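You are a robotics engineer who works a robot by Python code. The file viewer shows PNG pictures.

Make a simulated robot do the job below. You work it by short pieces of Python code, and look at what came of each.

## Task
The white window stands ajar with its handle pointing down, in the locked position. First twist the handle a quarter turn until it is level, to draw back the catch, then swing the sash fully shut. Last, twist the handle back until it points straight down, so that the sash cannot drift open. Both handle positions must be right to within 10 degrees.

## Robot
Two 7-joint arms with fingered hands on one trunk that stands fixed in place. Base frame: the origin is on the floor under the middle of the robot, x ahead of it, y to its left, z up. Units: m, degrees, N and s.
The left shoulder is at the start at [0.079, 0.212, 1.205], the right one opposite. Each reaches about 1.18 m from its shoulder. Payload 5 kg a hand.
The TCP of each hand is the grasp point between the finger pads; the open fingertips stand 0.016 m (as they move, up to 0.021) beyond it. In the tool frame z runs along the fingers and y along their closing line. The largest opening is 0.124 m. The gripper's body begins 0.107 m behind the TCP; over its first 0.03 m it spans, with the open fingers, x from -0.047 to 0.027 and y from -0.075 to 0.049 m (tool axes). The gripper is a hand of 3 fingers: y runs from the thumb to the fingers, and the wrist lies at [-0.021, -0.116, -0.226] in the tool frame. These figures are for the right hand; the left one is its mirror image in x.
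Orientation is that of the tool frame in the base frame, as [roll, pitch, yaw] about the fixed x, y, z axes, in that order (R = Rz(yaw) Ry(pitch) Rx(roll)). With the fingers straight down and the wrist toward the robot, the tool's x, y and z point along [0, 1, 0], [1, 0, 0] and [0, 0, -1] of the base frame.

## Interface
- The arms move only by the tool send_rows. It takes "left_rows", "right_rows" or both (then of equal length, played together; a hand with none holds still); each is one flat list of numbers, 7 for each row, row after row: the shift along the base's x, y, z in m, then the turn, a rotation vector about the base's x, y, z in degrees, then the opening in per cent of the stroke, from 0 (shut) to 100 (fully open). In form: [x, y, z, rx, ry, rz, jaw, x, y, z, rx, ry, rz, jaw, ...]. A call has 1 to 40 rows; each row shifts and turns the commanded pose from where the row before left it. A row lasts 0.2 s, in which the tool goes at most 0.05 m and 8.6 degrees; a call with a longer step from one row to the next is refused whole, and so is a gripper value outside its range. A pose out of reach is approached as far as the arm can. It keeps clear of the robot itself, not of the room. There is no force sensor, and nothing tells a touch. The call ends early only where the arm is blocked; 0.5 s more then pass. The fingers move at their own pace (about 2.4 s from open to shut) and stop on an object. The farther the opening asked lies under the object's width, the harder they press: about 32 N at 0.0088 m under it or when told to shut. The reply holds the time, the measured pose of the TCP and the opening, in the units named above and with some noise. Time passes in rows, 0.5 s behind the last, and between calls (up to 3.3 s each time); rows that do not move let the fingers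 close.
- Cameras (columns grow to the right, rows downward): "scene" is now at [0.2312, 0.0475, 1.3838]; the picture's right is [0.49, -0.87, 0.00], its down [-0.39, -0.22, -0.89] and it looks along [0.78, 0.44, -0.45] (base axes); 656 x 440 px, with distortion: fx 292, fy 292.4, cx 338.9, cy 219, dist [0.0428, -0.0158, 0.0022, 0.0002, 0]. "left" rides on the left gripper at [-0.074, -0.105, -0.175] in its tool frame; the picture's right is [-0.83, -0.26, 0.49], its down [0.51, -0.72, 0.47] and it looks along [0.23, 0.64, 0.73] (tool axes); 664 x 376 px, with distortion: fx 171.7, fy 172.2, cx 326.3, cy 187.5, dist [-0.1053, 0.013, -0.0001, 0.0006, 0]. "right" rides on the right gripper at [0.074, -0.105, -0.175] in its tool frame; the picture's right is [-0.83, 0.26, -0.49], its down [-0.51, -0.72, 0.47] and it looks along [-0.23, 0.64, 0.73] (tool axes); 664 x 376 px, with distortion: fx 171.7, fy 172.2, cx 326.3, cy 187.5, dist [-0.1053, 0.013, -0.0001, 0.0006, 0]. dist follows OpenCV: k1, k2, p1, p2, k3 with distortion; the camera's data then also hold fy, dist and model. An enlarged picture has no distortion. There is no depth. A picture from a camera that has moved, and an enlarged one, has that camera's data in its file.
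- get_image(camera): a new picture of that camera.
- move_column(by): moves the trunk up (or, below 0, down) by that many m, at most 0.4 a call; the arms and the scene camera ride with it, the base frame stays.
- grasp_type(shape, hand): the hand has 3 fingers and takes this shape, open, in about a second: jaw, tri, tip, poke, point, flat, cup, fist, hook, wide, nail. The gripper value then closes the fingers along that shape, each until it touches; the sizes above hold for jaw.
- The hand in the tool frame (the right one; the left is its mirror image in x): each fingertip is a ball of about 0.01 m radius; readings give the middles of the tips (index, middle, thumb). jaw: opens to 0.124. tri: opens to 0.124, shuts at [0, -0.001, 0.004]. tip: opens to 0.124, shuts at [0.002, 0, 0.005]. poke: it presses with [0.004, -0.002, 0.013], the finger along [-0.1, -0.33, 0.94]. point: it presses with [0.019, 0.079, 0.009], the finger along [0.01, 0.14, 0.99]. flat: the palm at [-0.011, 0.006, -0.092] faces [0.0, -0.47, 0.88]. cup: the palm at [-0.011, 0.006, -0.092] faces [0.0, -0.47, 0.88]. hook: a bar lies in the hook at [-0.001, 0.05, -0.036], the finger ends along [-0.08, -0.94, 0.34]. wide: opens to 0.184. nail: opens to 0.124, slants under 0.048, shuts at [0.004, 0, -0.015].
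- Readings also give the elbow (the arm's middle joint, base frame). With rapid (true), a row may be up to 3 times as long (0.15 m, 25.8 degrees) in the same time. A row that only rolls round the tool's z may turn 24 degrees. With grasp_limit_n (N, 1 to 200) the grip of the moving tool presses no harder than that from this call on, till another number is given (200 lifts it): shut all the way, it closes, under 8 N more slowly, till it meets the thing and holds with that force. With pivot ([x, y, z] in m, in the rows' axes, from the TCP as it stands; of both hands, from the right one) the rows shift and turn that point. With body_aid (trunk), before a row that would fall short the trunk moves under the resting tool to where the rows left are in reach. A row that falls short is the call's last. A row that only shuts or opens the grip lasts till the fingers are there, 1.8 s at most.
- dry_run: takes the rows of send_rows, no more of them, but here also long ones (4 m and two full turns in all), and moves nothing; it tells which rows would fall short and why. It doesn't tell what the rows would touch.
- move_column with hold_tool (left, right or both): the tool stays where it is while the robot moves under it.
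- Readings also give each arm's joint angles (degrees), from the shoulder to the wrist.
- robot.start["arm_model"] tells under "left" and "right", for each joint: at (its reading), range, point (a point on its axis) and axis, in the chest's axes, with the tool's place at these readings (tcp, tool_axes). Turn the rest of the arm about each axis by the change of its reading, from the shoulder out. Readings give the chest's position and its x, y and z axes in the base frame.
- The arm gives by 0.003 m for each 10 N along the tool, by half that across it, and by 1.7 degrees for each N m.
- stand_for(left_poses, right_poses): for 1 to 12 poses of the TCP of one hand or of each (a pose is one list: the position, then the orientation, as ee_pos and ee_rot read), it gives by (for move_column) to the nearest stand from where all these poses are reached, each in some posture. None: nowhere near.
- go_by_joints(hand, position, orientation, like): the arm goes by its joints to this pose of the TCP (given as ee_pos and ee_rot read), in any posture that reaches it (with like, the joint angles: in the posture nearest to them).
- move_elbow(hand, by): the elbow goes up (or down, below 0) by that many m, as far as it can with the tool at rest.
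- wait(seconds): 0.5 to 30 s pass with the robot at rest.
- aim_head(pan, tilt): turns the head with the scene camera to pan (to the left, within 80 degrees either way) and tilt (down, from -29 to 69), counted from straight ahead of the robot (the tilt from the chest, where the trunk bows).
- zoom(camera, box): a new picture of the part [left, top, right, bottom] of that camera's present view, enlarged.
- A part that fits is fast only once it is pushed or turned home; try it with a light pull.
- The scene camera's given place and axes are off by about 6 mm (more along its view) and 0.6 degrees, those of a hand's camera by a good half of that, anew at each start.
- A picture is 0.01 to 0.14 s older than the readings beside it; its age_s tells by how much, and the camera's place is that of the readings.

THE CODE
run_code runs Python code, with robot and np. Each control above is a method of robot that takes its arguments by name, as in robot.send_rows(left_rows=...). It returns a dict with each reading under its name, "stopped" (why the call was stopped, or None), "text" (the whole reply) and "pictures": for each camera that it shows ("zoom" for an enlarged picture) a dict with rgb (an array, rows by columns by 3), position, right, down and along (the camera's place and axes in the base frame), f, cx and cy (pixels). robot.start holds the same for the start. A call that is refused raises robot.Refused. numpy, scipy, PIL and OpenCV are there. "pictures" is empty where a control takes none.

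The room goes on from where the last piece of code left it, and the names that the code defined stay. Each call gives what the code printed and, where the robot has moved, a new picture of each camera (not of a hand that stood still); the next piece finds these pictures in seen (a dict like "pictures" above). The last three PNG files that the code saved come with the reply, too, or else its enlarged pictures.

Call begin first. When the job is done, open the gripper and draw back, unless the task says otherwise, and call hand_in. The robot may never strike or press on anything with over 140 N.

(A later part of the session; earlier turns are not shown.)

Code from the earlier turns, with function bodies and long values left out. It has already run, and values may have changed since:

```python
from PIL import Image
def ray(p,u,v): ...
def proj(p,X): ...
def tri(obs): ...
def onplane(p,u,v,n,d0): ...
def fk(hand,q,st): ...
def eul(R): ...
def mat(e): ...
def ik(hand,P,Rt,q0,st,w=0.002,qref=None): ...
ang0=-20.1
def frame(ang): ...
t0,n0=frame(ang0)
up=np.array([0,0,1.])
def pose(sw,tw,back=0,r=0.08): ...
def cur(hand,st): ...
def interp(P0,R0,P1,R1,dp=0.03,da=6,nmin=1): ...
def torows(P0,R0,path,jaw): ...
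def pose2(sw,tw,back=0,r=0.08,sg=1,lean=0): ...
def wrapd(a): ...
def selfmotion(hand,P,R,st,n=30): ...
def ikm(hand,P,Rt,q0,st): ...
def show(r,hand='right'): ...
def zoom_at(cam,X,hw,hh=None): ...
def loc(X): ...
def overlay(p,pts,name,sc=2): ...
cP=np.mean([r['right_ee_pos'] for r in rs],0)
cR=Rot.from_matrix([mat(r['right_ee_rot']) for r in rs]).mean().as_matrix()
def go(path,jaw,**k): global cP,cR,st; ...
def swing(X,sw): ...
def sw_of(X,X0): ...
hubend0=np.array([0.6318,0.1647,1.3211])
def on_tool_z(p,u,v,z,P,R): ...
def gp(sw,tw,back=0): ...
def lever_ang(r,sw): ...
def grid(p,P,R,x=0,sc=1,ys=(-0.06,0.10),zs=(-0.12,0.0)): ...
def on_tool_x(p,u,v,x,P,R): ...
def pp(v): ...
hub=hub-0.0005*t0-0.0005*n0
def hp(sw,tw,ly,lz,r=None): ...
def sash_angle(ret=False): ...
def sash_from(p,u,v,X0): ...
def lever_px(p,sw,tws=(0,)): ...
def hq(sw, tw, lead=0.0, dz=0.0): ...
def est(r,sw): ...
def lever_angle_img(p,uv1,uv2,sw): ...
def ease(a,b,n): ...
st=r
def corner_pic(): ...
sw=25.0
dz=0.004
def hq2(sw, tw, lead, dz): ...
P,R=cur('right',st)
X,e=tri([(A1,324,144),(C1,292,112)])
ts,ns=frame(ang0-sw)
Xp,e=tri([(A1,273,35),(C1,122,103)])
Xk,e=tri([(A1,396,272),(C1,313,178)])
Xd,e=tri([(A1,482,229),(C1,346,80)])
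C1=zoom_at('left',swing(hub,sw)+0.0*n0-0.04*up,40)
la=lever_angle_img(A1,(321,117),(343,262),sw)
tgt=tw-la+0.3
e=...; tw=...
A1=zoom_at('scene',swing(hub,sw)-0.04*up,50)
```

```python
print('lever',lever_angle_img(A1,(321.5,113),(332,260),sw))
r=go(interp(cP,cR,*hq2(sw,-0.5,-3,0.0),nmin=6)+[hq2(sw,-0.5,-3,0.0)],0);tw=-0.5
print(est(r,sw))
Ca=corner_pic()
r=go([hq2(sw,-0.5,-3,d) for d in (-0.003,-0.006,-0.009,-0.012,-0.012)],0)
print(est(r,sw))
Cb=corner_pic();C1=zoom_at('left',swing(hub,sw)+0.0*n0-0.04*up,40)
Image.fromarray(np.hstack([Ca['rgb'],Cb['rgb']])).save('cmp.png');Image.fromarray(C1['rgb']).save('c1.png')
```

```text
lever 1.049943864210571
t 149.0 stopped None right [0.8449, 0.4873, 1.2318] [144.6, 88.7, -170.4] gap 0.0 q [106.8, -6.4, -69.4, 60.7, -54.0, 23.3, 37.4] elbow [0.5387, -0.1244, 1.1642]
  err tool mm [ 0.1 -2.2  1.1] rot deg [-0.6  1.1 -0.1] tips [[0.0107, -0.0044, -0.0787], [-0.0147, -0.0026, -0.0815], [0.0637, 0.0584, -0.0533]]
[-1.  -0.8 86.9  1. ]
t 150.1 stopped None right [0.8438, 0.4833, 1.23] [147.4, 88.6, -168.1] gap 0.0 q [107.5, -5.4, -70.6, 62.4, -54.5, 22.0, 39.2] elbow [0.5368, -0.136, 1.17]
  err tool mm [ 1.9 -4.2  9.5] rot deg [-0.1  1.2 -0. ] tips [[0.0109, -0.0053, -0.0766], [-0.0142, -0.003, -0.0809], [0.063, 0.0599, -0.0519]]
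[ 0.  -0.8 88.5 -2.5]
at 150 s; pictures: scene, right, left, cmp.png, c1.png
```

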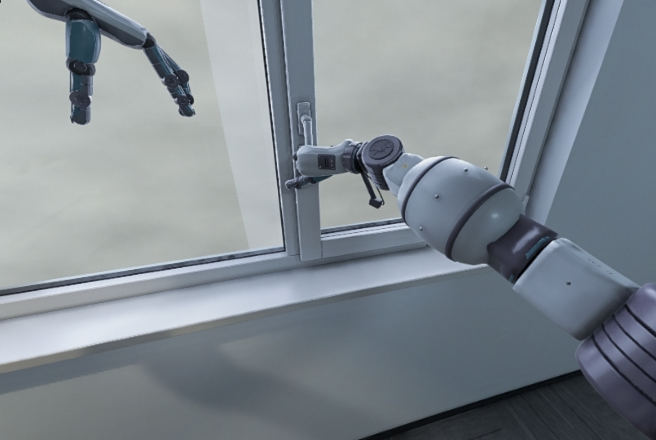

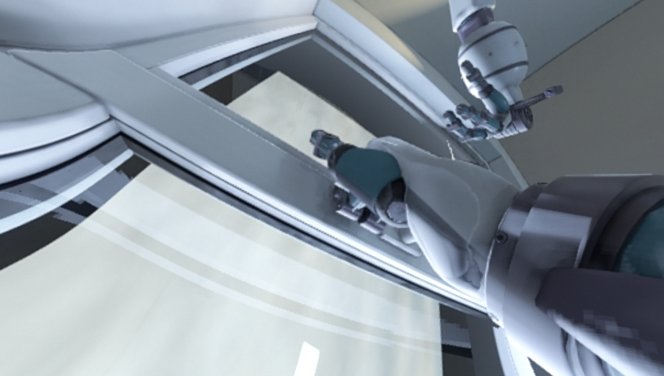

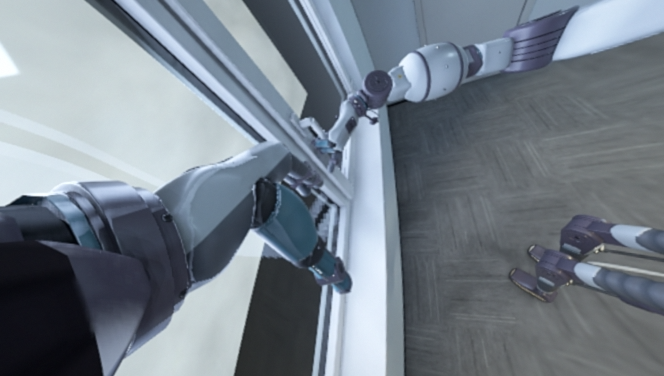

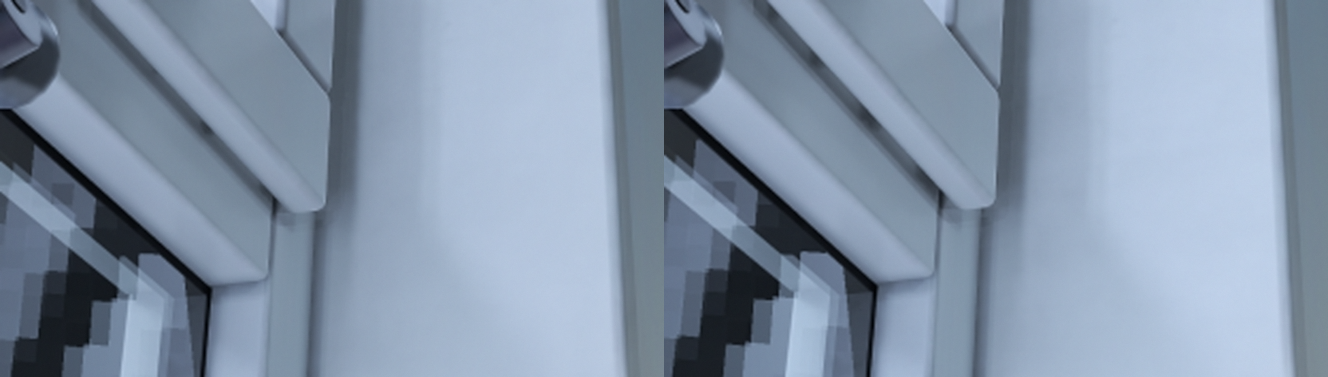

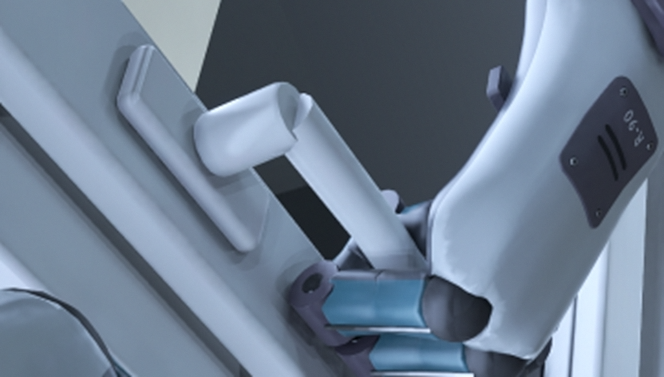

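```python
r=go([hq2(sw,-0.5,-3,d) for d in (-0.008,-0.004,0,0.003,0.003)],0)
def rp(ly_,lz_): 
    return hp(sw,0,ly_-0.0015,lz_+0.003)
L=swing(hub,sw)-0.06*up
pics=[]
for j,ly_,lz_ in ((8,0.019,-0.061),(17,0.026,-0.056),(30,0.031,-0.053),(45,0.036,-0.050),(60,0.040,-0.046),(80,0.042,-0.042),(100,0.042,-0.039)):
    r=go(interp(cP,cR,*rp(ly_,lz_),nmin=2),j)
    e=(cur('right',r)[0]-cP)@cR
    if j in (17,45,80,100): pics.append(zoom_at('left',L,42)['rgb'])
    if np.linalg.norm(e)>0.01: print('large lag');break
while len(pics)<4: pics.append(np.zeros_like(pics[0]))
Image.fromarray(np.vstack([np.hstack(pics[:2]),np.hstack(pics[2:])])).save('seq.png')
```

```text
t 151.2 stopped None right [0.8442, 0.4867, 1.2308] [154.9, 88.8, -160.1] gap 0.0 q [107.1, -6.5, -69.5, 60.3, -54.0, 23.7, 37.2] elbow [0.5402, -0.1246, 1.1662]
  err tool mm [ 1.1 -2.1 -2.9] rot deg [-0.6  1.1 -0.3] tips [[0.0109, -0.0053, -0.0766], [-0.0133, -0.0026, -0.0819], [0.0639, 0.0586, -0.0529]]
t 152.1 stopped None right [0.8472, 0.4726, 1.2363] [31.1, 88.9, 76.0] gap 0.0041 q [106.9, -5.0, -70.1, 61.9, -50.1, 22.4, 32.9] elbow [0.5351, -0.1373, 1.1653]
  err tool mm [-4.3 -4.9 -1.7] rot deg [-0.  -0.9  0.6] tips [[0.0108, 0.0019, -0.0601], [-0.0142, 0.0033, -0.0566], [0.0627, 0.0585, -0.0526]]
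t 153.1 stopped None right [0.8473, 0.4667, 1.2352] [21.6, 89.2, 66.4] gap 0.0109 q [108.3, -3.6, -72.7, 62.8, -45.5, 21.2, 30.9] elbow [0.5431, -0.1478, 1.177]
  err tool mm [-3.2 -2.2 -0.8] rot deg [ 0.1 -0.7  0.3] tips [[0.0104, 0.0078, -0.051], [-0.0137, 0.0096, -0.047], [0.0641, 0.0572, -0.0511]]
t 154.0 stopped None right [0.8476, 0.4634, 1.233] [65.4, 89.5, 110.2] gap 0.0121 q [109.1, -3.0, -74.2, 63.2, -42.8, 20.7, 30.0] elbow [0.5435, -0.1517, 1.1802]
  err tool mm [-1.   0.3  0.1] rot deg [ 0.1 -0.2  0.5] tips [[0.0104, 0.0094, -0.0489], [-0.0144, 0.0117, -0.0451], [0.0615, 0.0584, -0.0508]]
t 155.0 stopped None right [0.8488, 0.4604, 1.2322] [64.8, 89.5, 109.6] gap 0.0181 q [110.2, -2.0, -76.8, 63.6, -36.7, 19.6, 26.2] elbow [0.5443, -0.1585, 1.1897]
  err tool mm [-0.2  2.3  1.8] rot deg [ 0.1 -0.2  0.5] tips [[0.0113, 0.0138, -0.0411], [-0.0132, 0.014, -0.0373], [0.0615, 0.0584, -0.0508]]
t 156.4 stopped None right [0.8491, 0.4525, 1.2308] [64.8, 89.5, 109.6] gap 0.0238 q [110.1, -1.3, -76.8, 64.4, -36.7, 19.6, 26.3] elbow [0.5454, -0.1633, 1.191]
  err tool mm [1.2 0.5 0.4] rot deg [ 0.1 -0.2  0.5] tips [[0.0108, 0.0188, -0.0344], [-0.0139, 0.021, -0.0289], [0.0615, 0.0584, -0.0508]]
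t 157.1 stopped None right [0.8477, 0.4485, 1.2318] [64.8, 89.5, 109.6] gap 0.0322 q [110.2, -0.7, -77.0, 65.3, -36.7, 19.4, 26.6] elbow [0.5474, -0.1705, 1.1889]
  err tool mm [0.2 0.6 0.6] rot deg [ 0.1 -0.2  0.5] tips [[0.0113, 0.0301, -0.0259], [-0.0144, 0.0316, -0.0189], [0.0615, 0.0584, -0.0508]]
t 157.8 stopped None right [0.8458, 0.4455, 1.2318] [64.8, 89.5, 109.6] gap 0.0398 q [110.3, -0.1, -77.3, 66.2, -36.7, 19.0, 26.9] elbow [0.5487, -0.1786, 1.1895]
  err tool mm [ 0.2 -0.2  0.2] rot deg [ 0.1 -0.2  0.5] tips [[0.0119, 0.0419, -0.0202], [-0.0134, 0.0459, -0.0122], [0.0615, 0.0584, -0.0508]]
at 158 s; pictures: scene, right, left, seq.png
```

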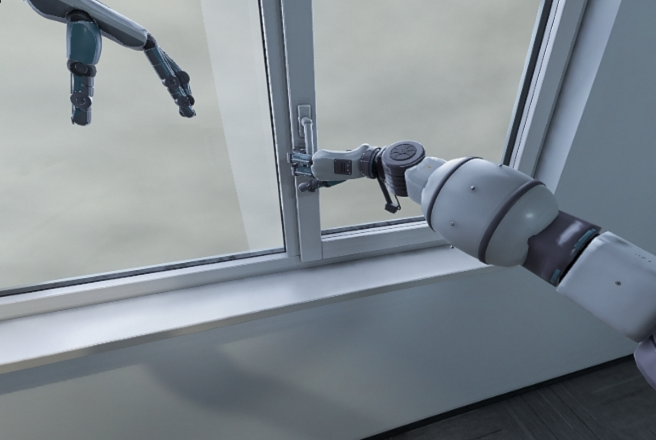

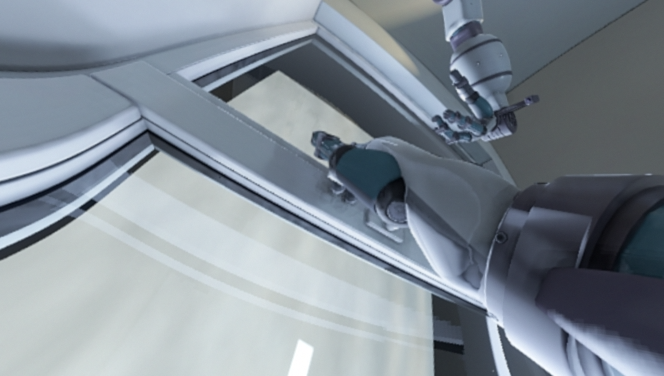

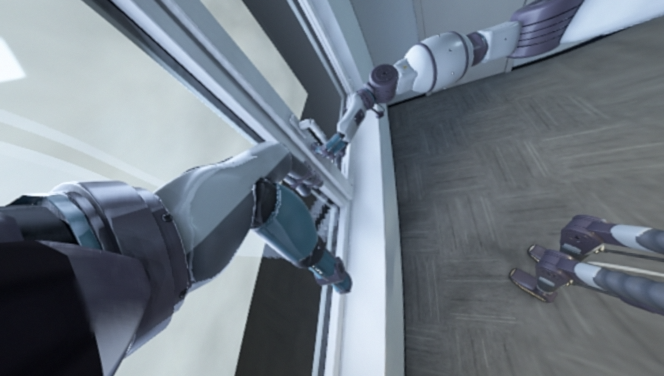

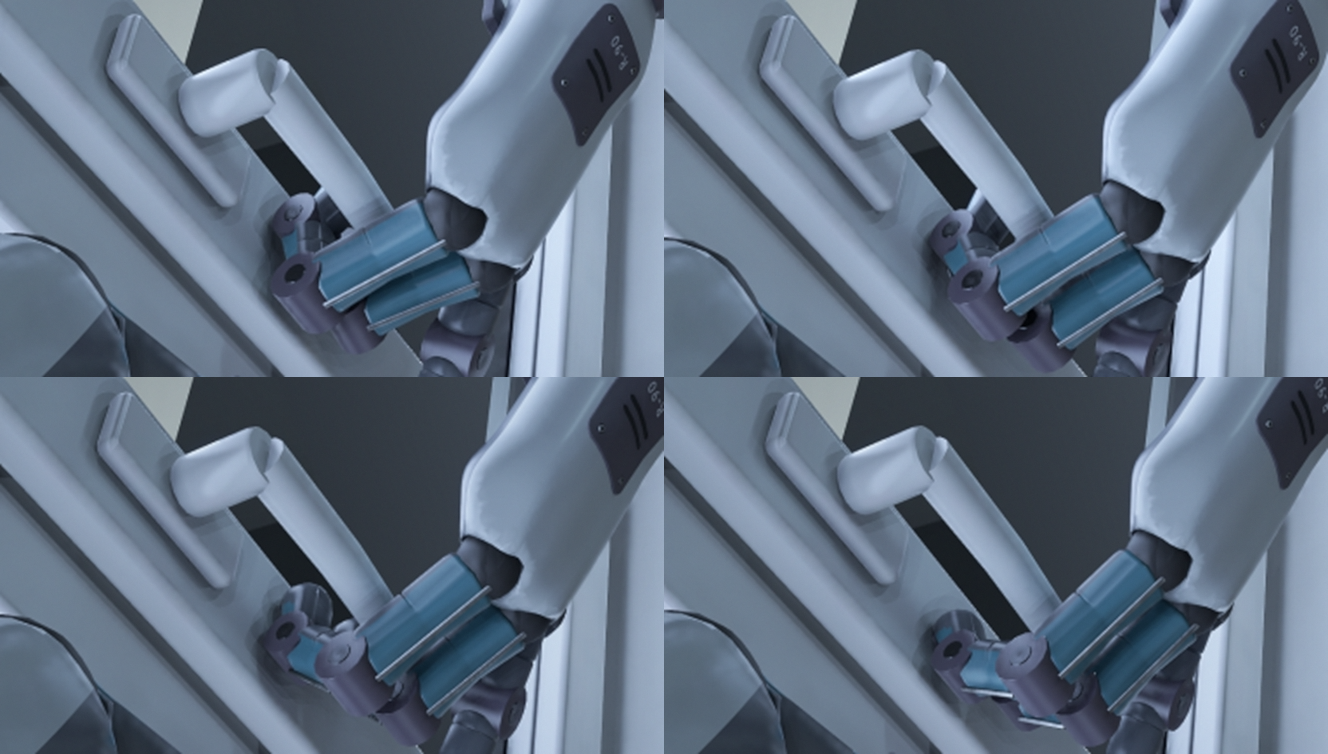

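```python
r=go(interp(cP,cR,*rp(0.009,-0.038),dp=0.006),100)
r=go(interp(cP,cR,*rp(0.009,0.02),dp=0.01),100)
r=go(interp(cP,cR,*rp(0.05,0.17),dp=0.02),100)
A1=zoom_at('scene',swing(hub,sw)-0.045*up,65);C1=zoom_at('left',swing(hub,sw)-0.04*up,45);C2=corner_pic()
```

```text
t 159.5 stopped None right [0.8217, 0.4692, 1.2329] [64.8, 89.5, 109.6] gap 0.0398 q [109.8, -1.4, -79.2, 67.8, -37.0, 15.6, 27.8] elbow [0.5424, -0.1644, 1.202]
  err tool mm [-0.9  0.6  0.8] rot deg [ 0.1 -0.2  0.5] tips [[0.0119, 0.0419, -0.0202], [-0.0134, 0.0459, -0.0122], [0.0615, 0.0584, -0.0508]]
t 161.3 stopped None right [0.7787, 0.429, 1.2329] [64.8, 89.5, 109.6] gap 0.0398 q [110.5, 6.0, -83.6, 80.7, -36.6, 8.8, 31.1] elbow [0.5459, -0.2275, 1.2158]
  err tool mm [-0.9  2.5 -0. ] rot deg [ 0.1 -0.2  0.5] tips [[0.0119, 0.0419, -0.0202], [-0.0134, 0.0459, -0.0122], [0.0615, 0.0584, -0.0508]]
t 163.3 stopped None right [0.7043, 0.2914, 1.2313] [64.8, 89.5, 109.6] gap 0.0398 q [111.7, 24.5, -88.0, 104.7, -34.7, 1.8, 32.4] elbow [0.5149, -0.3761, 1.2396]
  err tool mm [ 0.7 -1.4  0.2] rot deg [ 0.1 -0.2  0.5] tips [[0.0119, 0.0419, -0.0202], [-0.0134, 0.0459, -0.0122], [0.0615, 0.0584, -0.0508]]
at 163 s; pictures: scene, right, 403_zoom.png, 405_zoom.png, 407_zoom.png
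```

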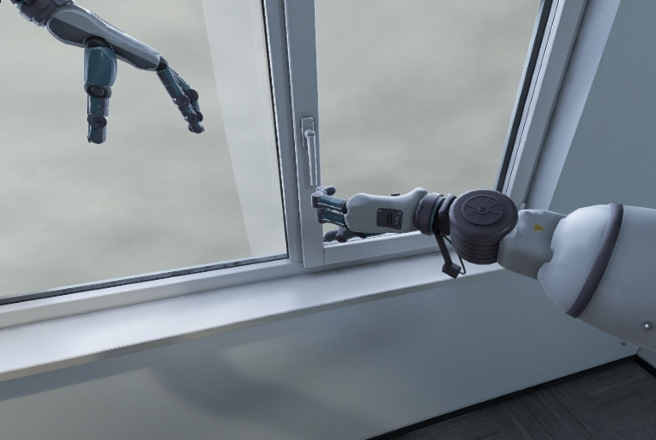

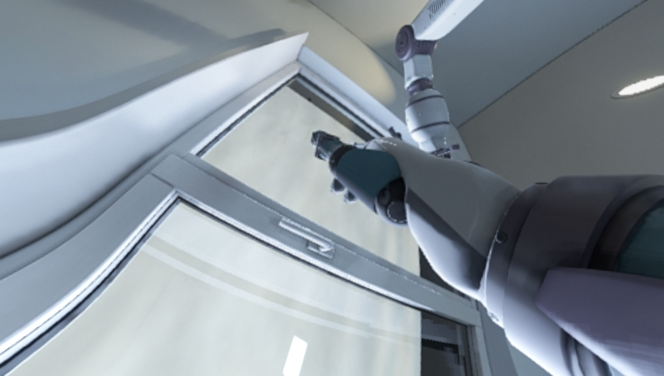

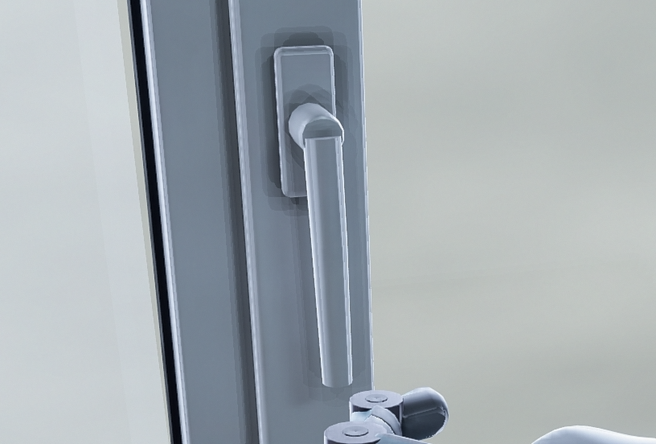

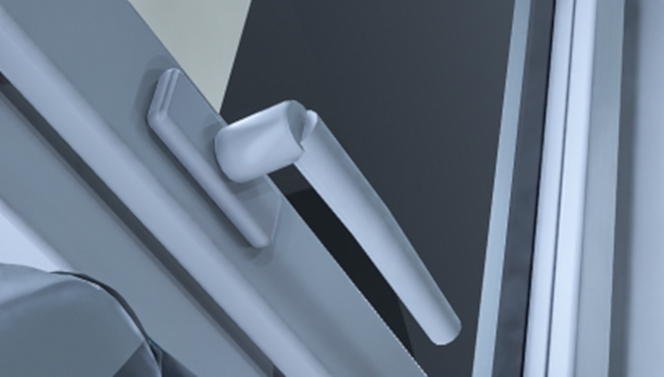

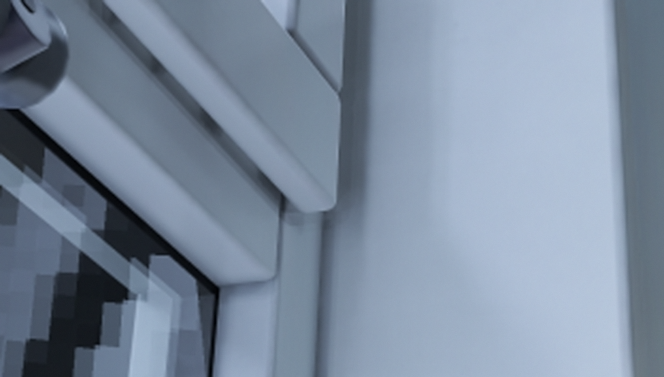

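```python
print('final lever angle',lever_angle_img(A1,(323,139),(338,384),sw),'stile edge',lever_angle_img(A1,(360,20),(372,380),sw))
r=robot.wait(seconds=8);st=r
Cb=corner_pic()
Image.fromarray(np.hstack([C2['rgb'],Cb['rgb']])).save('cmp.png')
PL,RL=cur('left',st);ts,ns=frame(ang0-sw)
r=robot.send_rows(left_rows=torows(PL,RL,interp(PL,RL,PL-0.09*ns,RL),100));show(r,'left');st=r
r=go(interp(cP,cR,cP-0.05*ns+0.10*ts-0.08*up,cR,dp=0.02),100)
A1=zoom_at('scene',swing(hub,sw)-0.17*up,150);Image.fromarray(A1['rgb']).save('a1.png')
```

```text
final lever angle 1.1554538134454453 stile edge 0.22773976051369094
t 172.6 stopped None left [0.4424, 0.508, 1.3606] [179.8, 0.1, 70.1] gap 0.1238 q [97.2, 101.2, -32.3, 116.2, 111.7, -87.2, 3.7] elbow [0.0027, 0.6866, 1.3248]
t 174.6 stopped None right [0.7382, 0.1868, 1.1509] [81.5, 89.5, 126.3] gap 0.0398 q [91.1, 33.2, -75.3, 103.0, -37.2, 16.3, 20.9] elbow [0.4486, -0.4451, 1.1343]
  err tool mm [1.1 0.6 0.3] rot deg [ 0.1 -0.1  0.5] tips [[0.0119, 0.0419, -0.0202], [-0.0134, 0.0459, -0.0122], [0.0615, 0.0584, -0.0508]]
at 175 s; pictures: scene, right, left, cmp.png, a1.png
```

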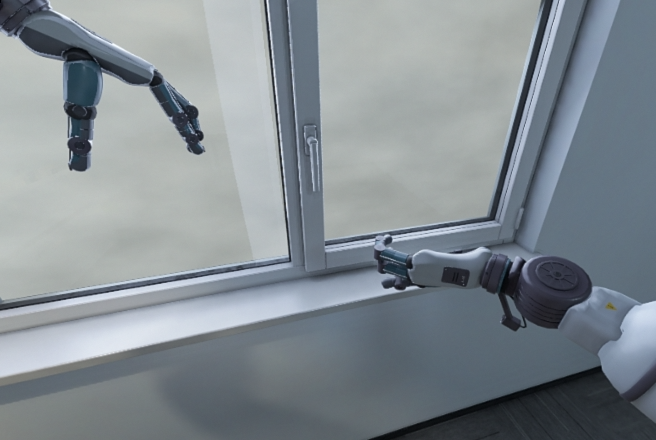

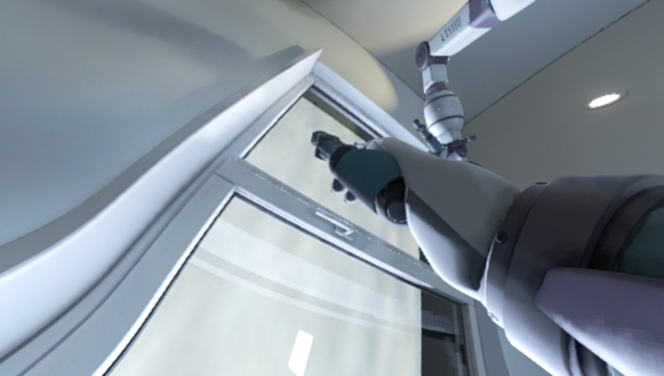

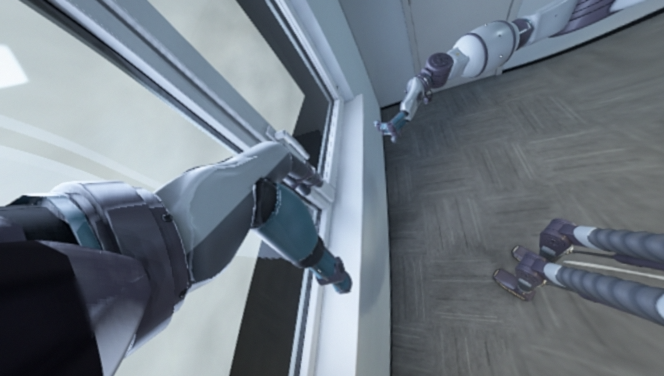

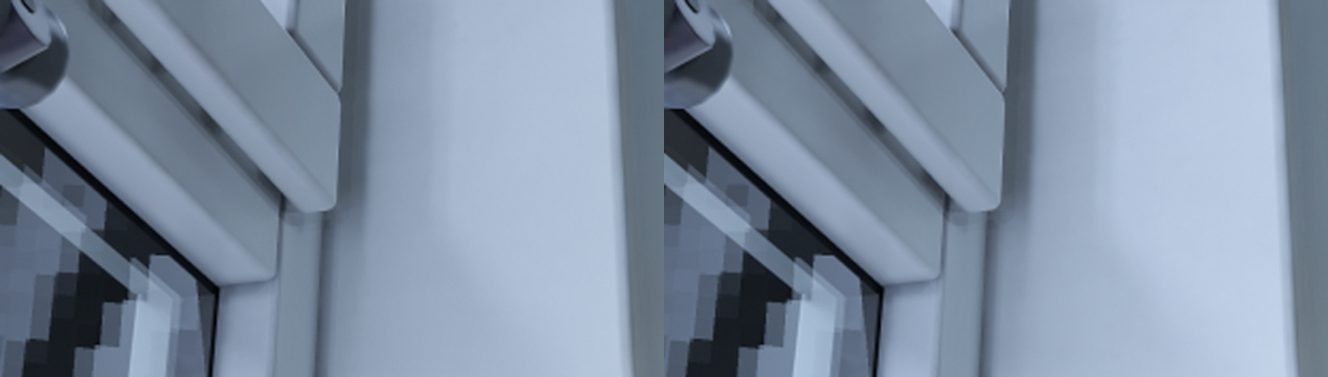

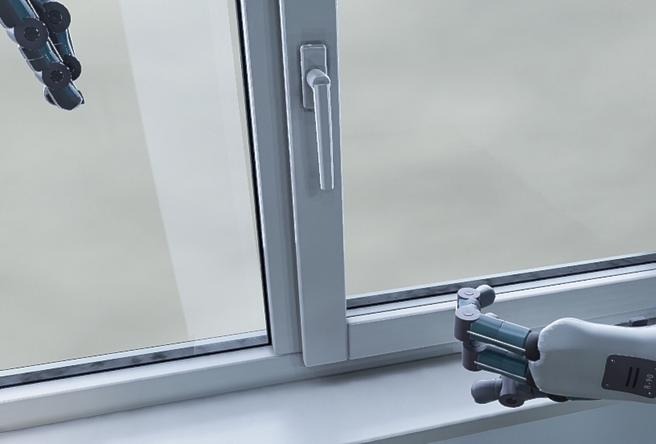

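Request:
hand_in()

```text
Handed in.
```

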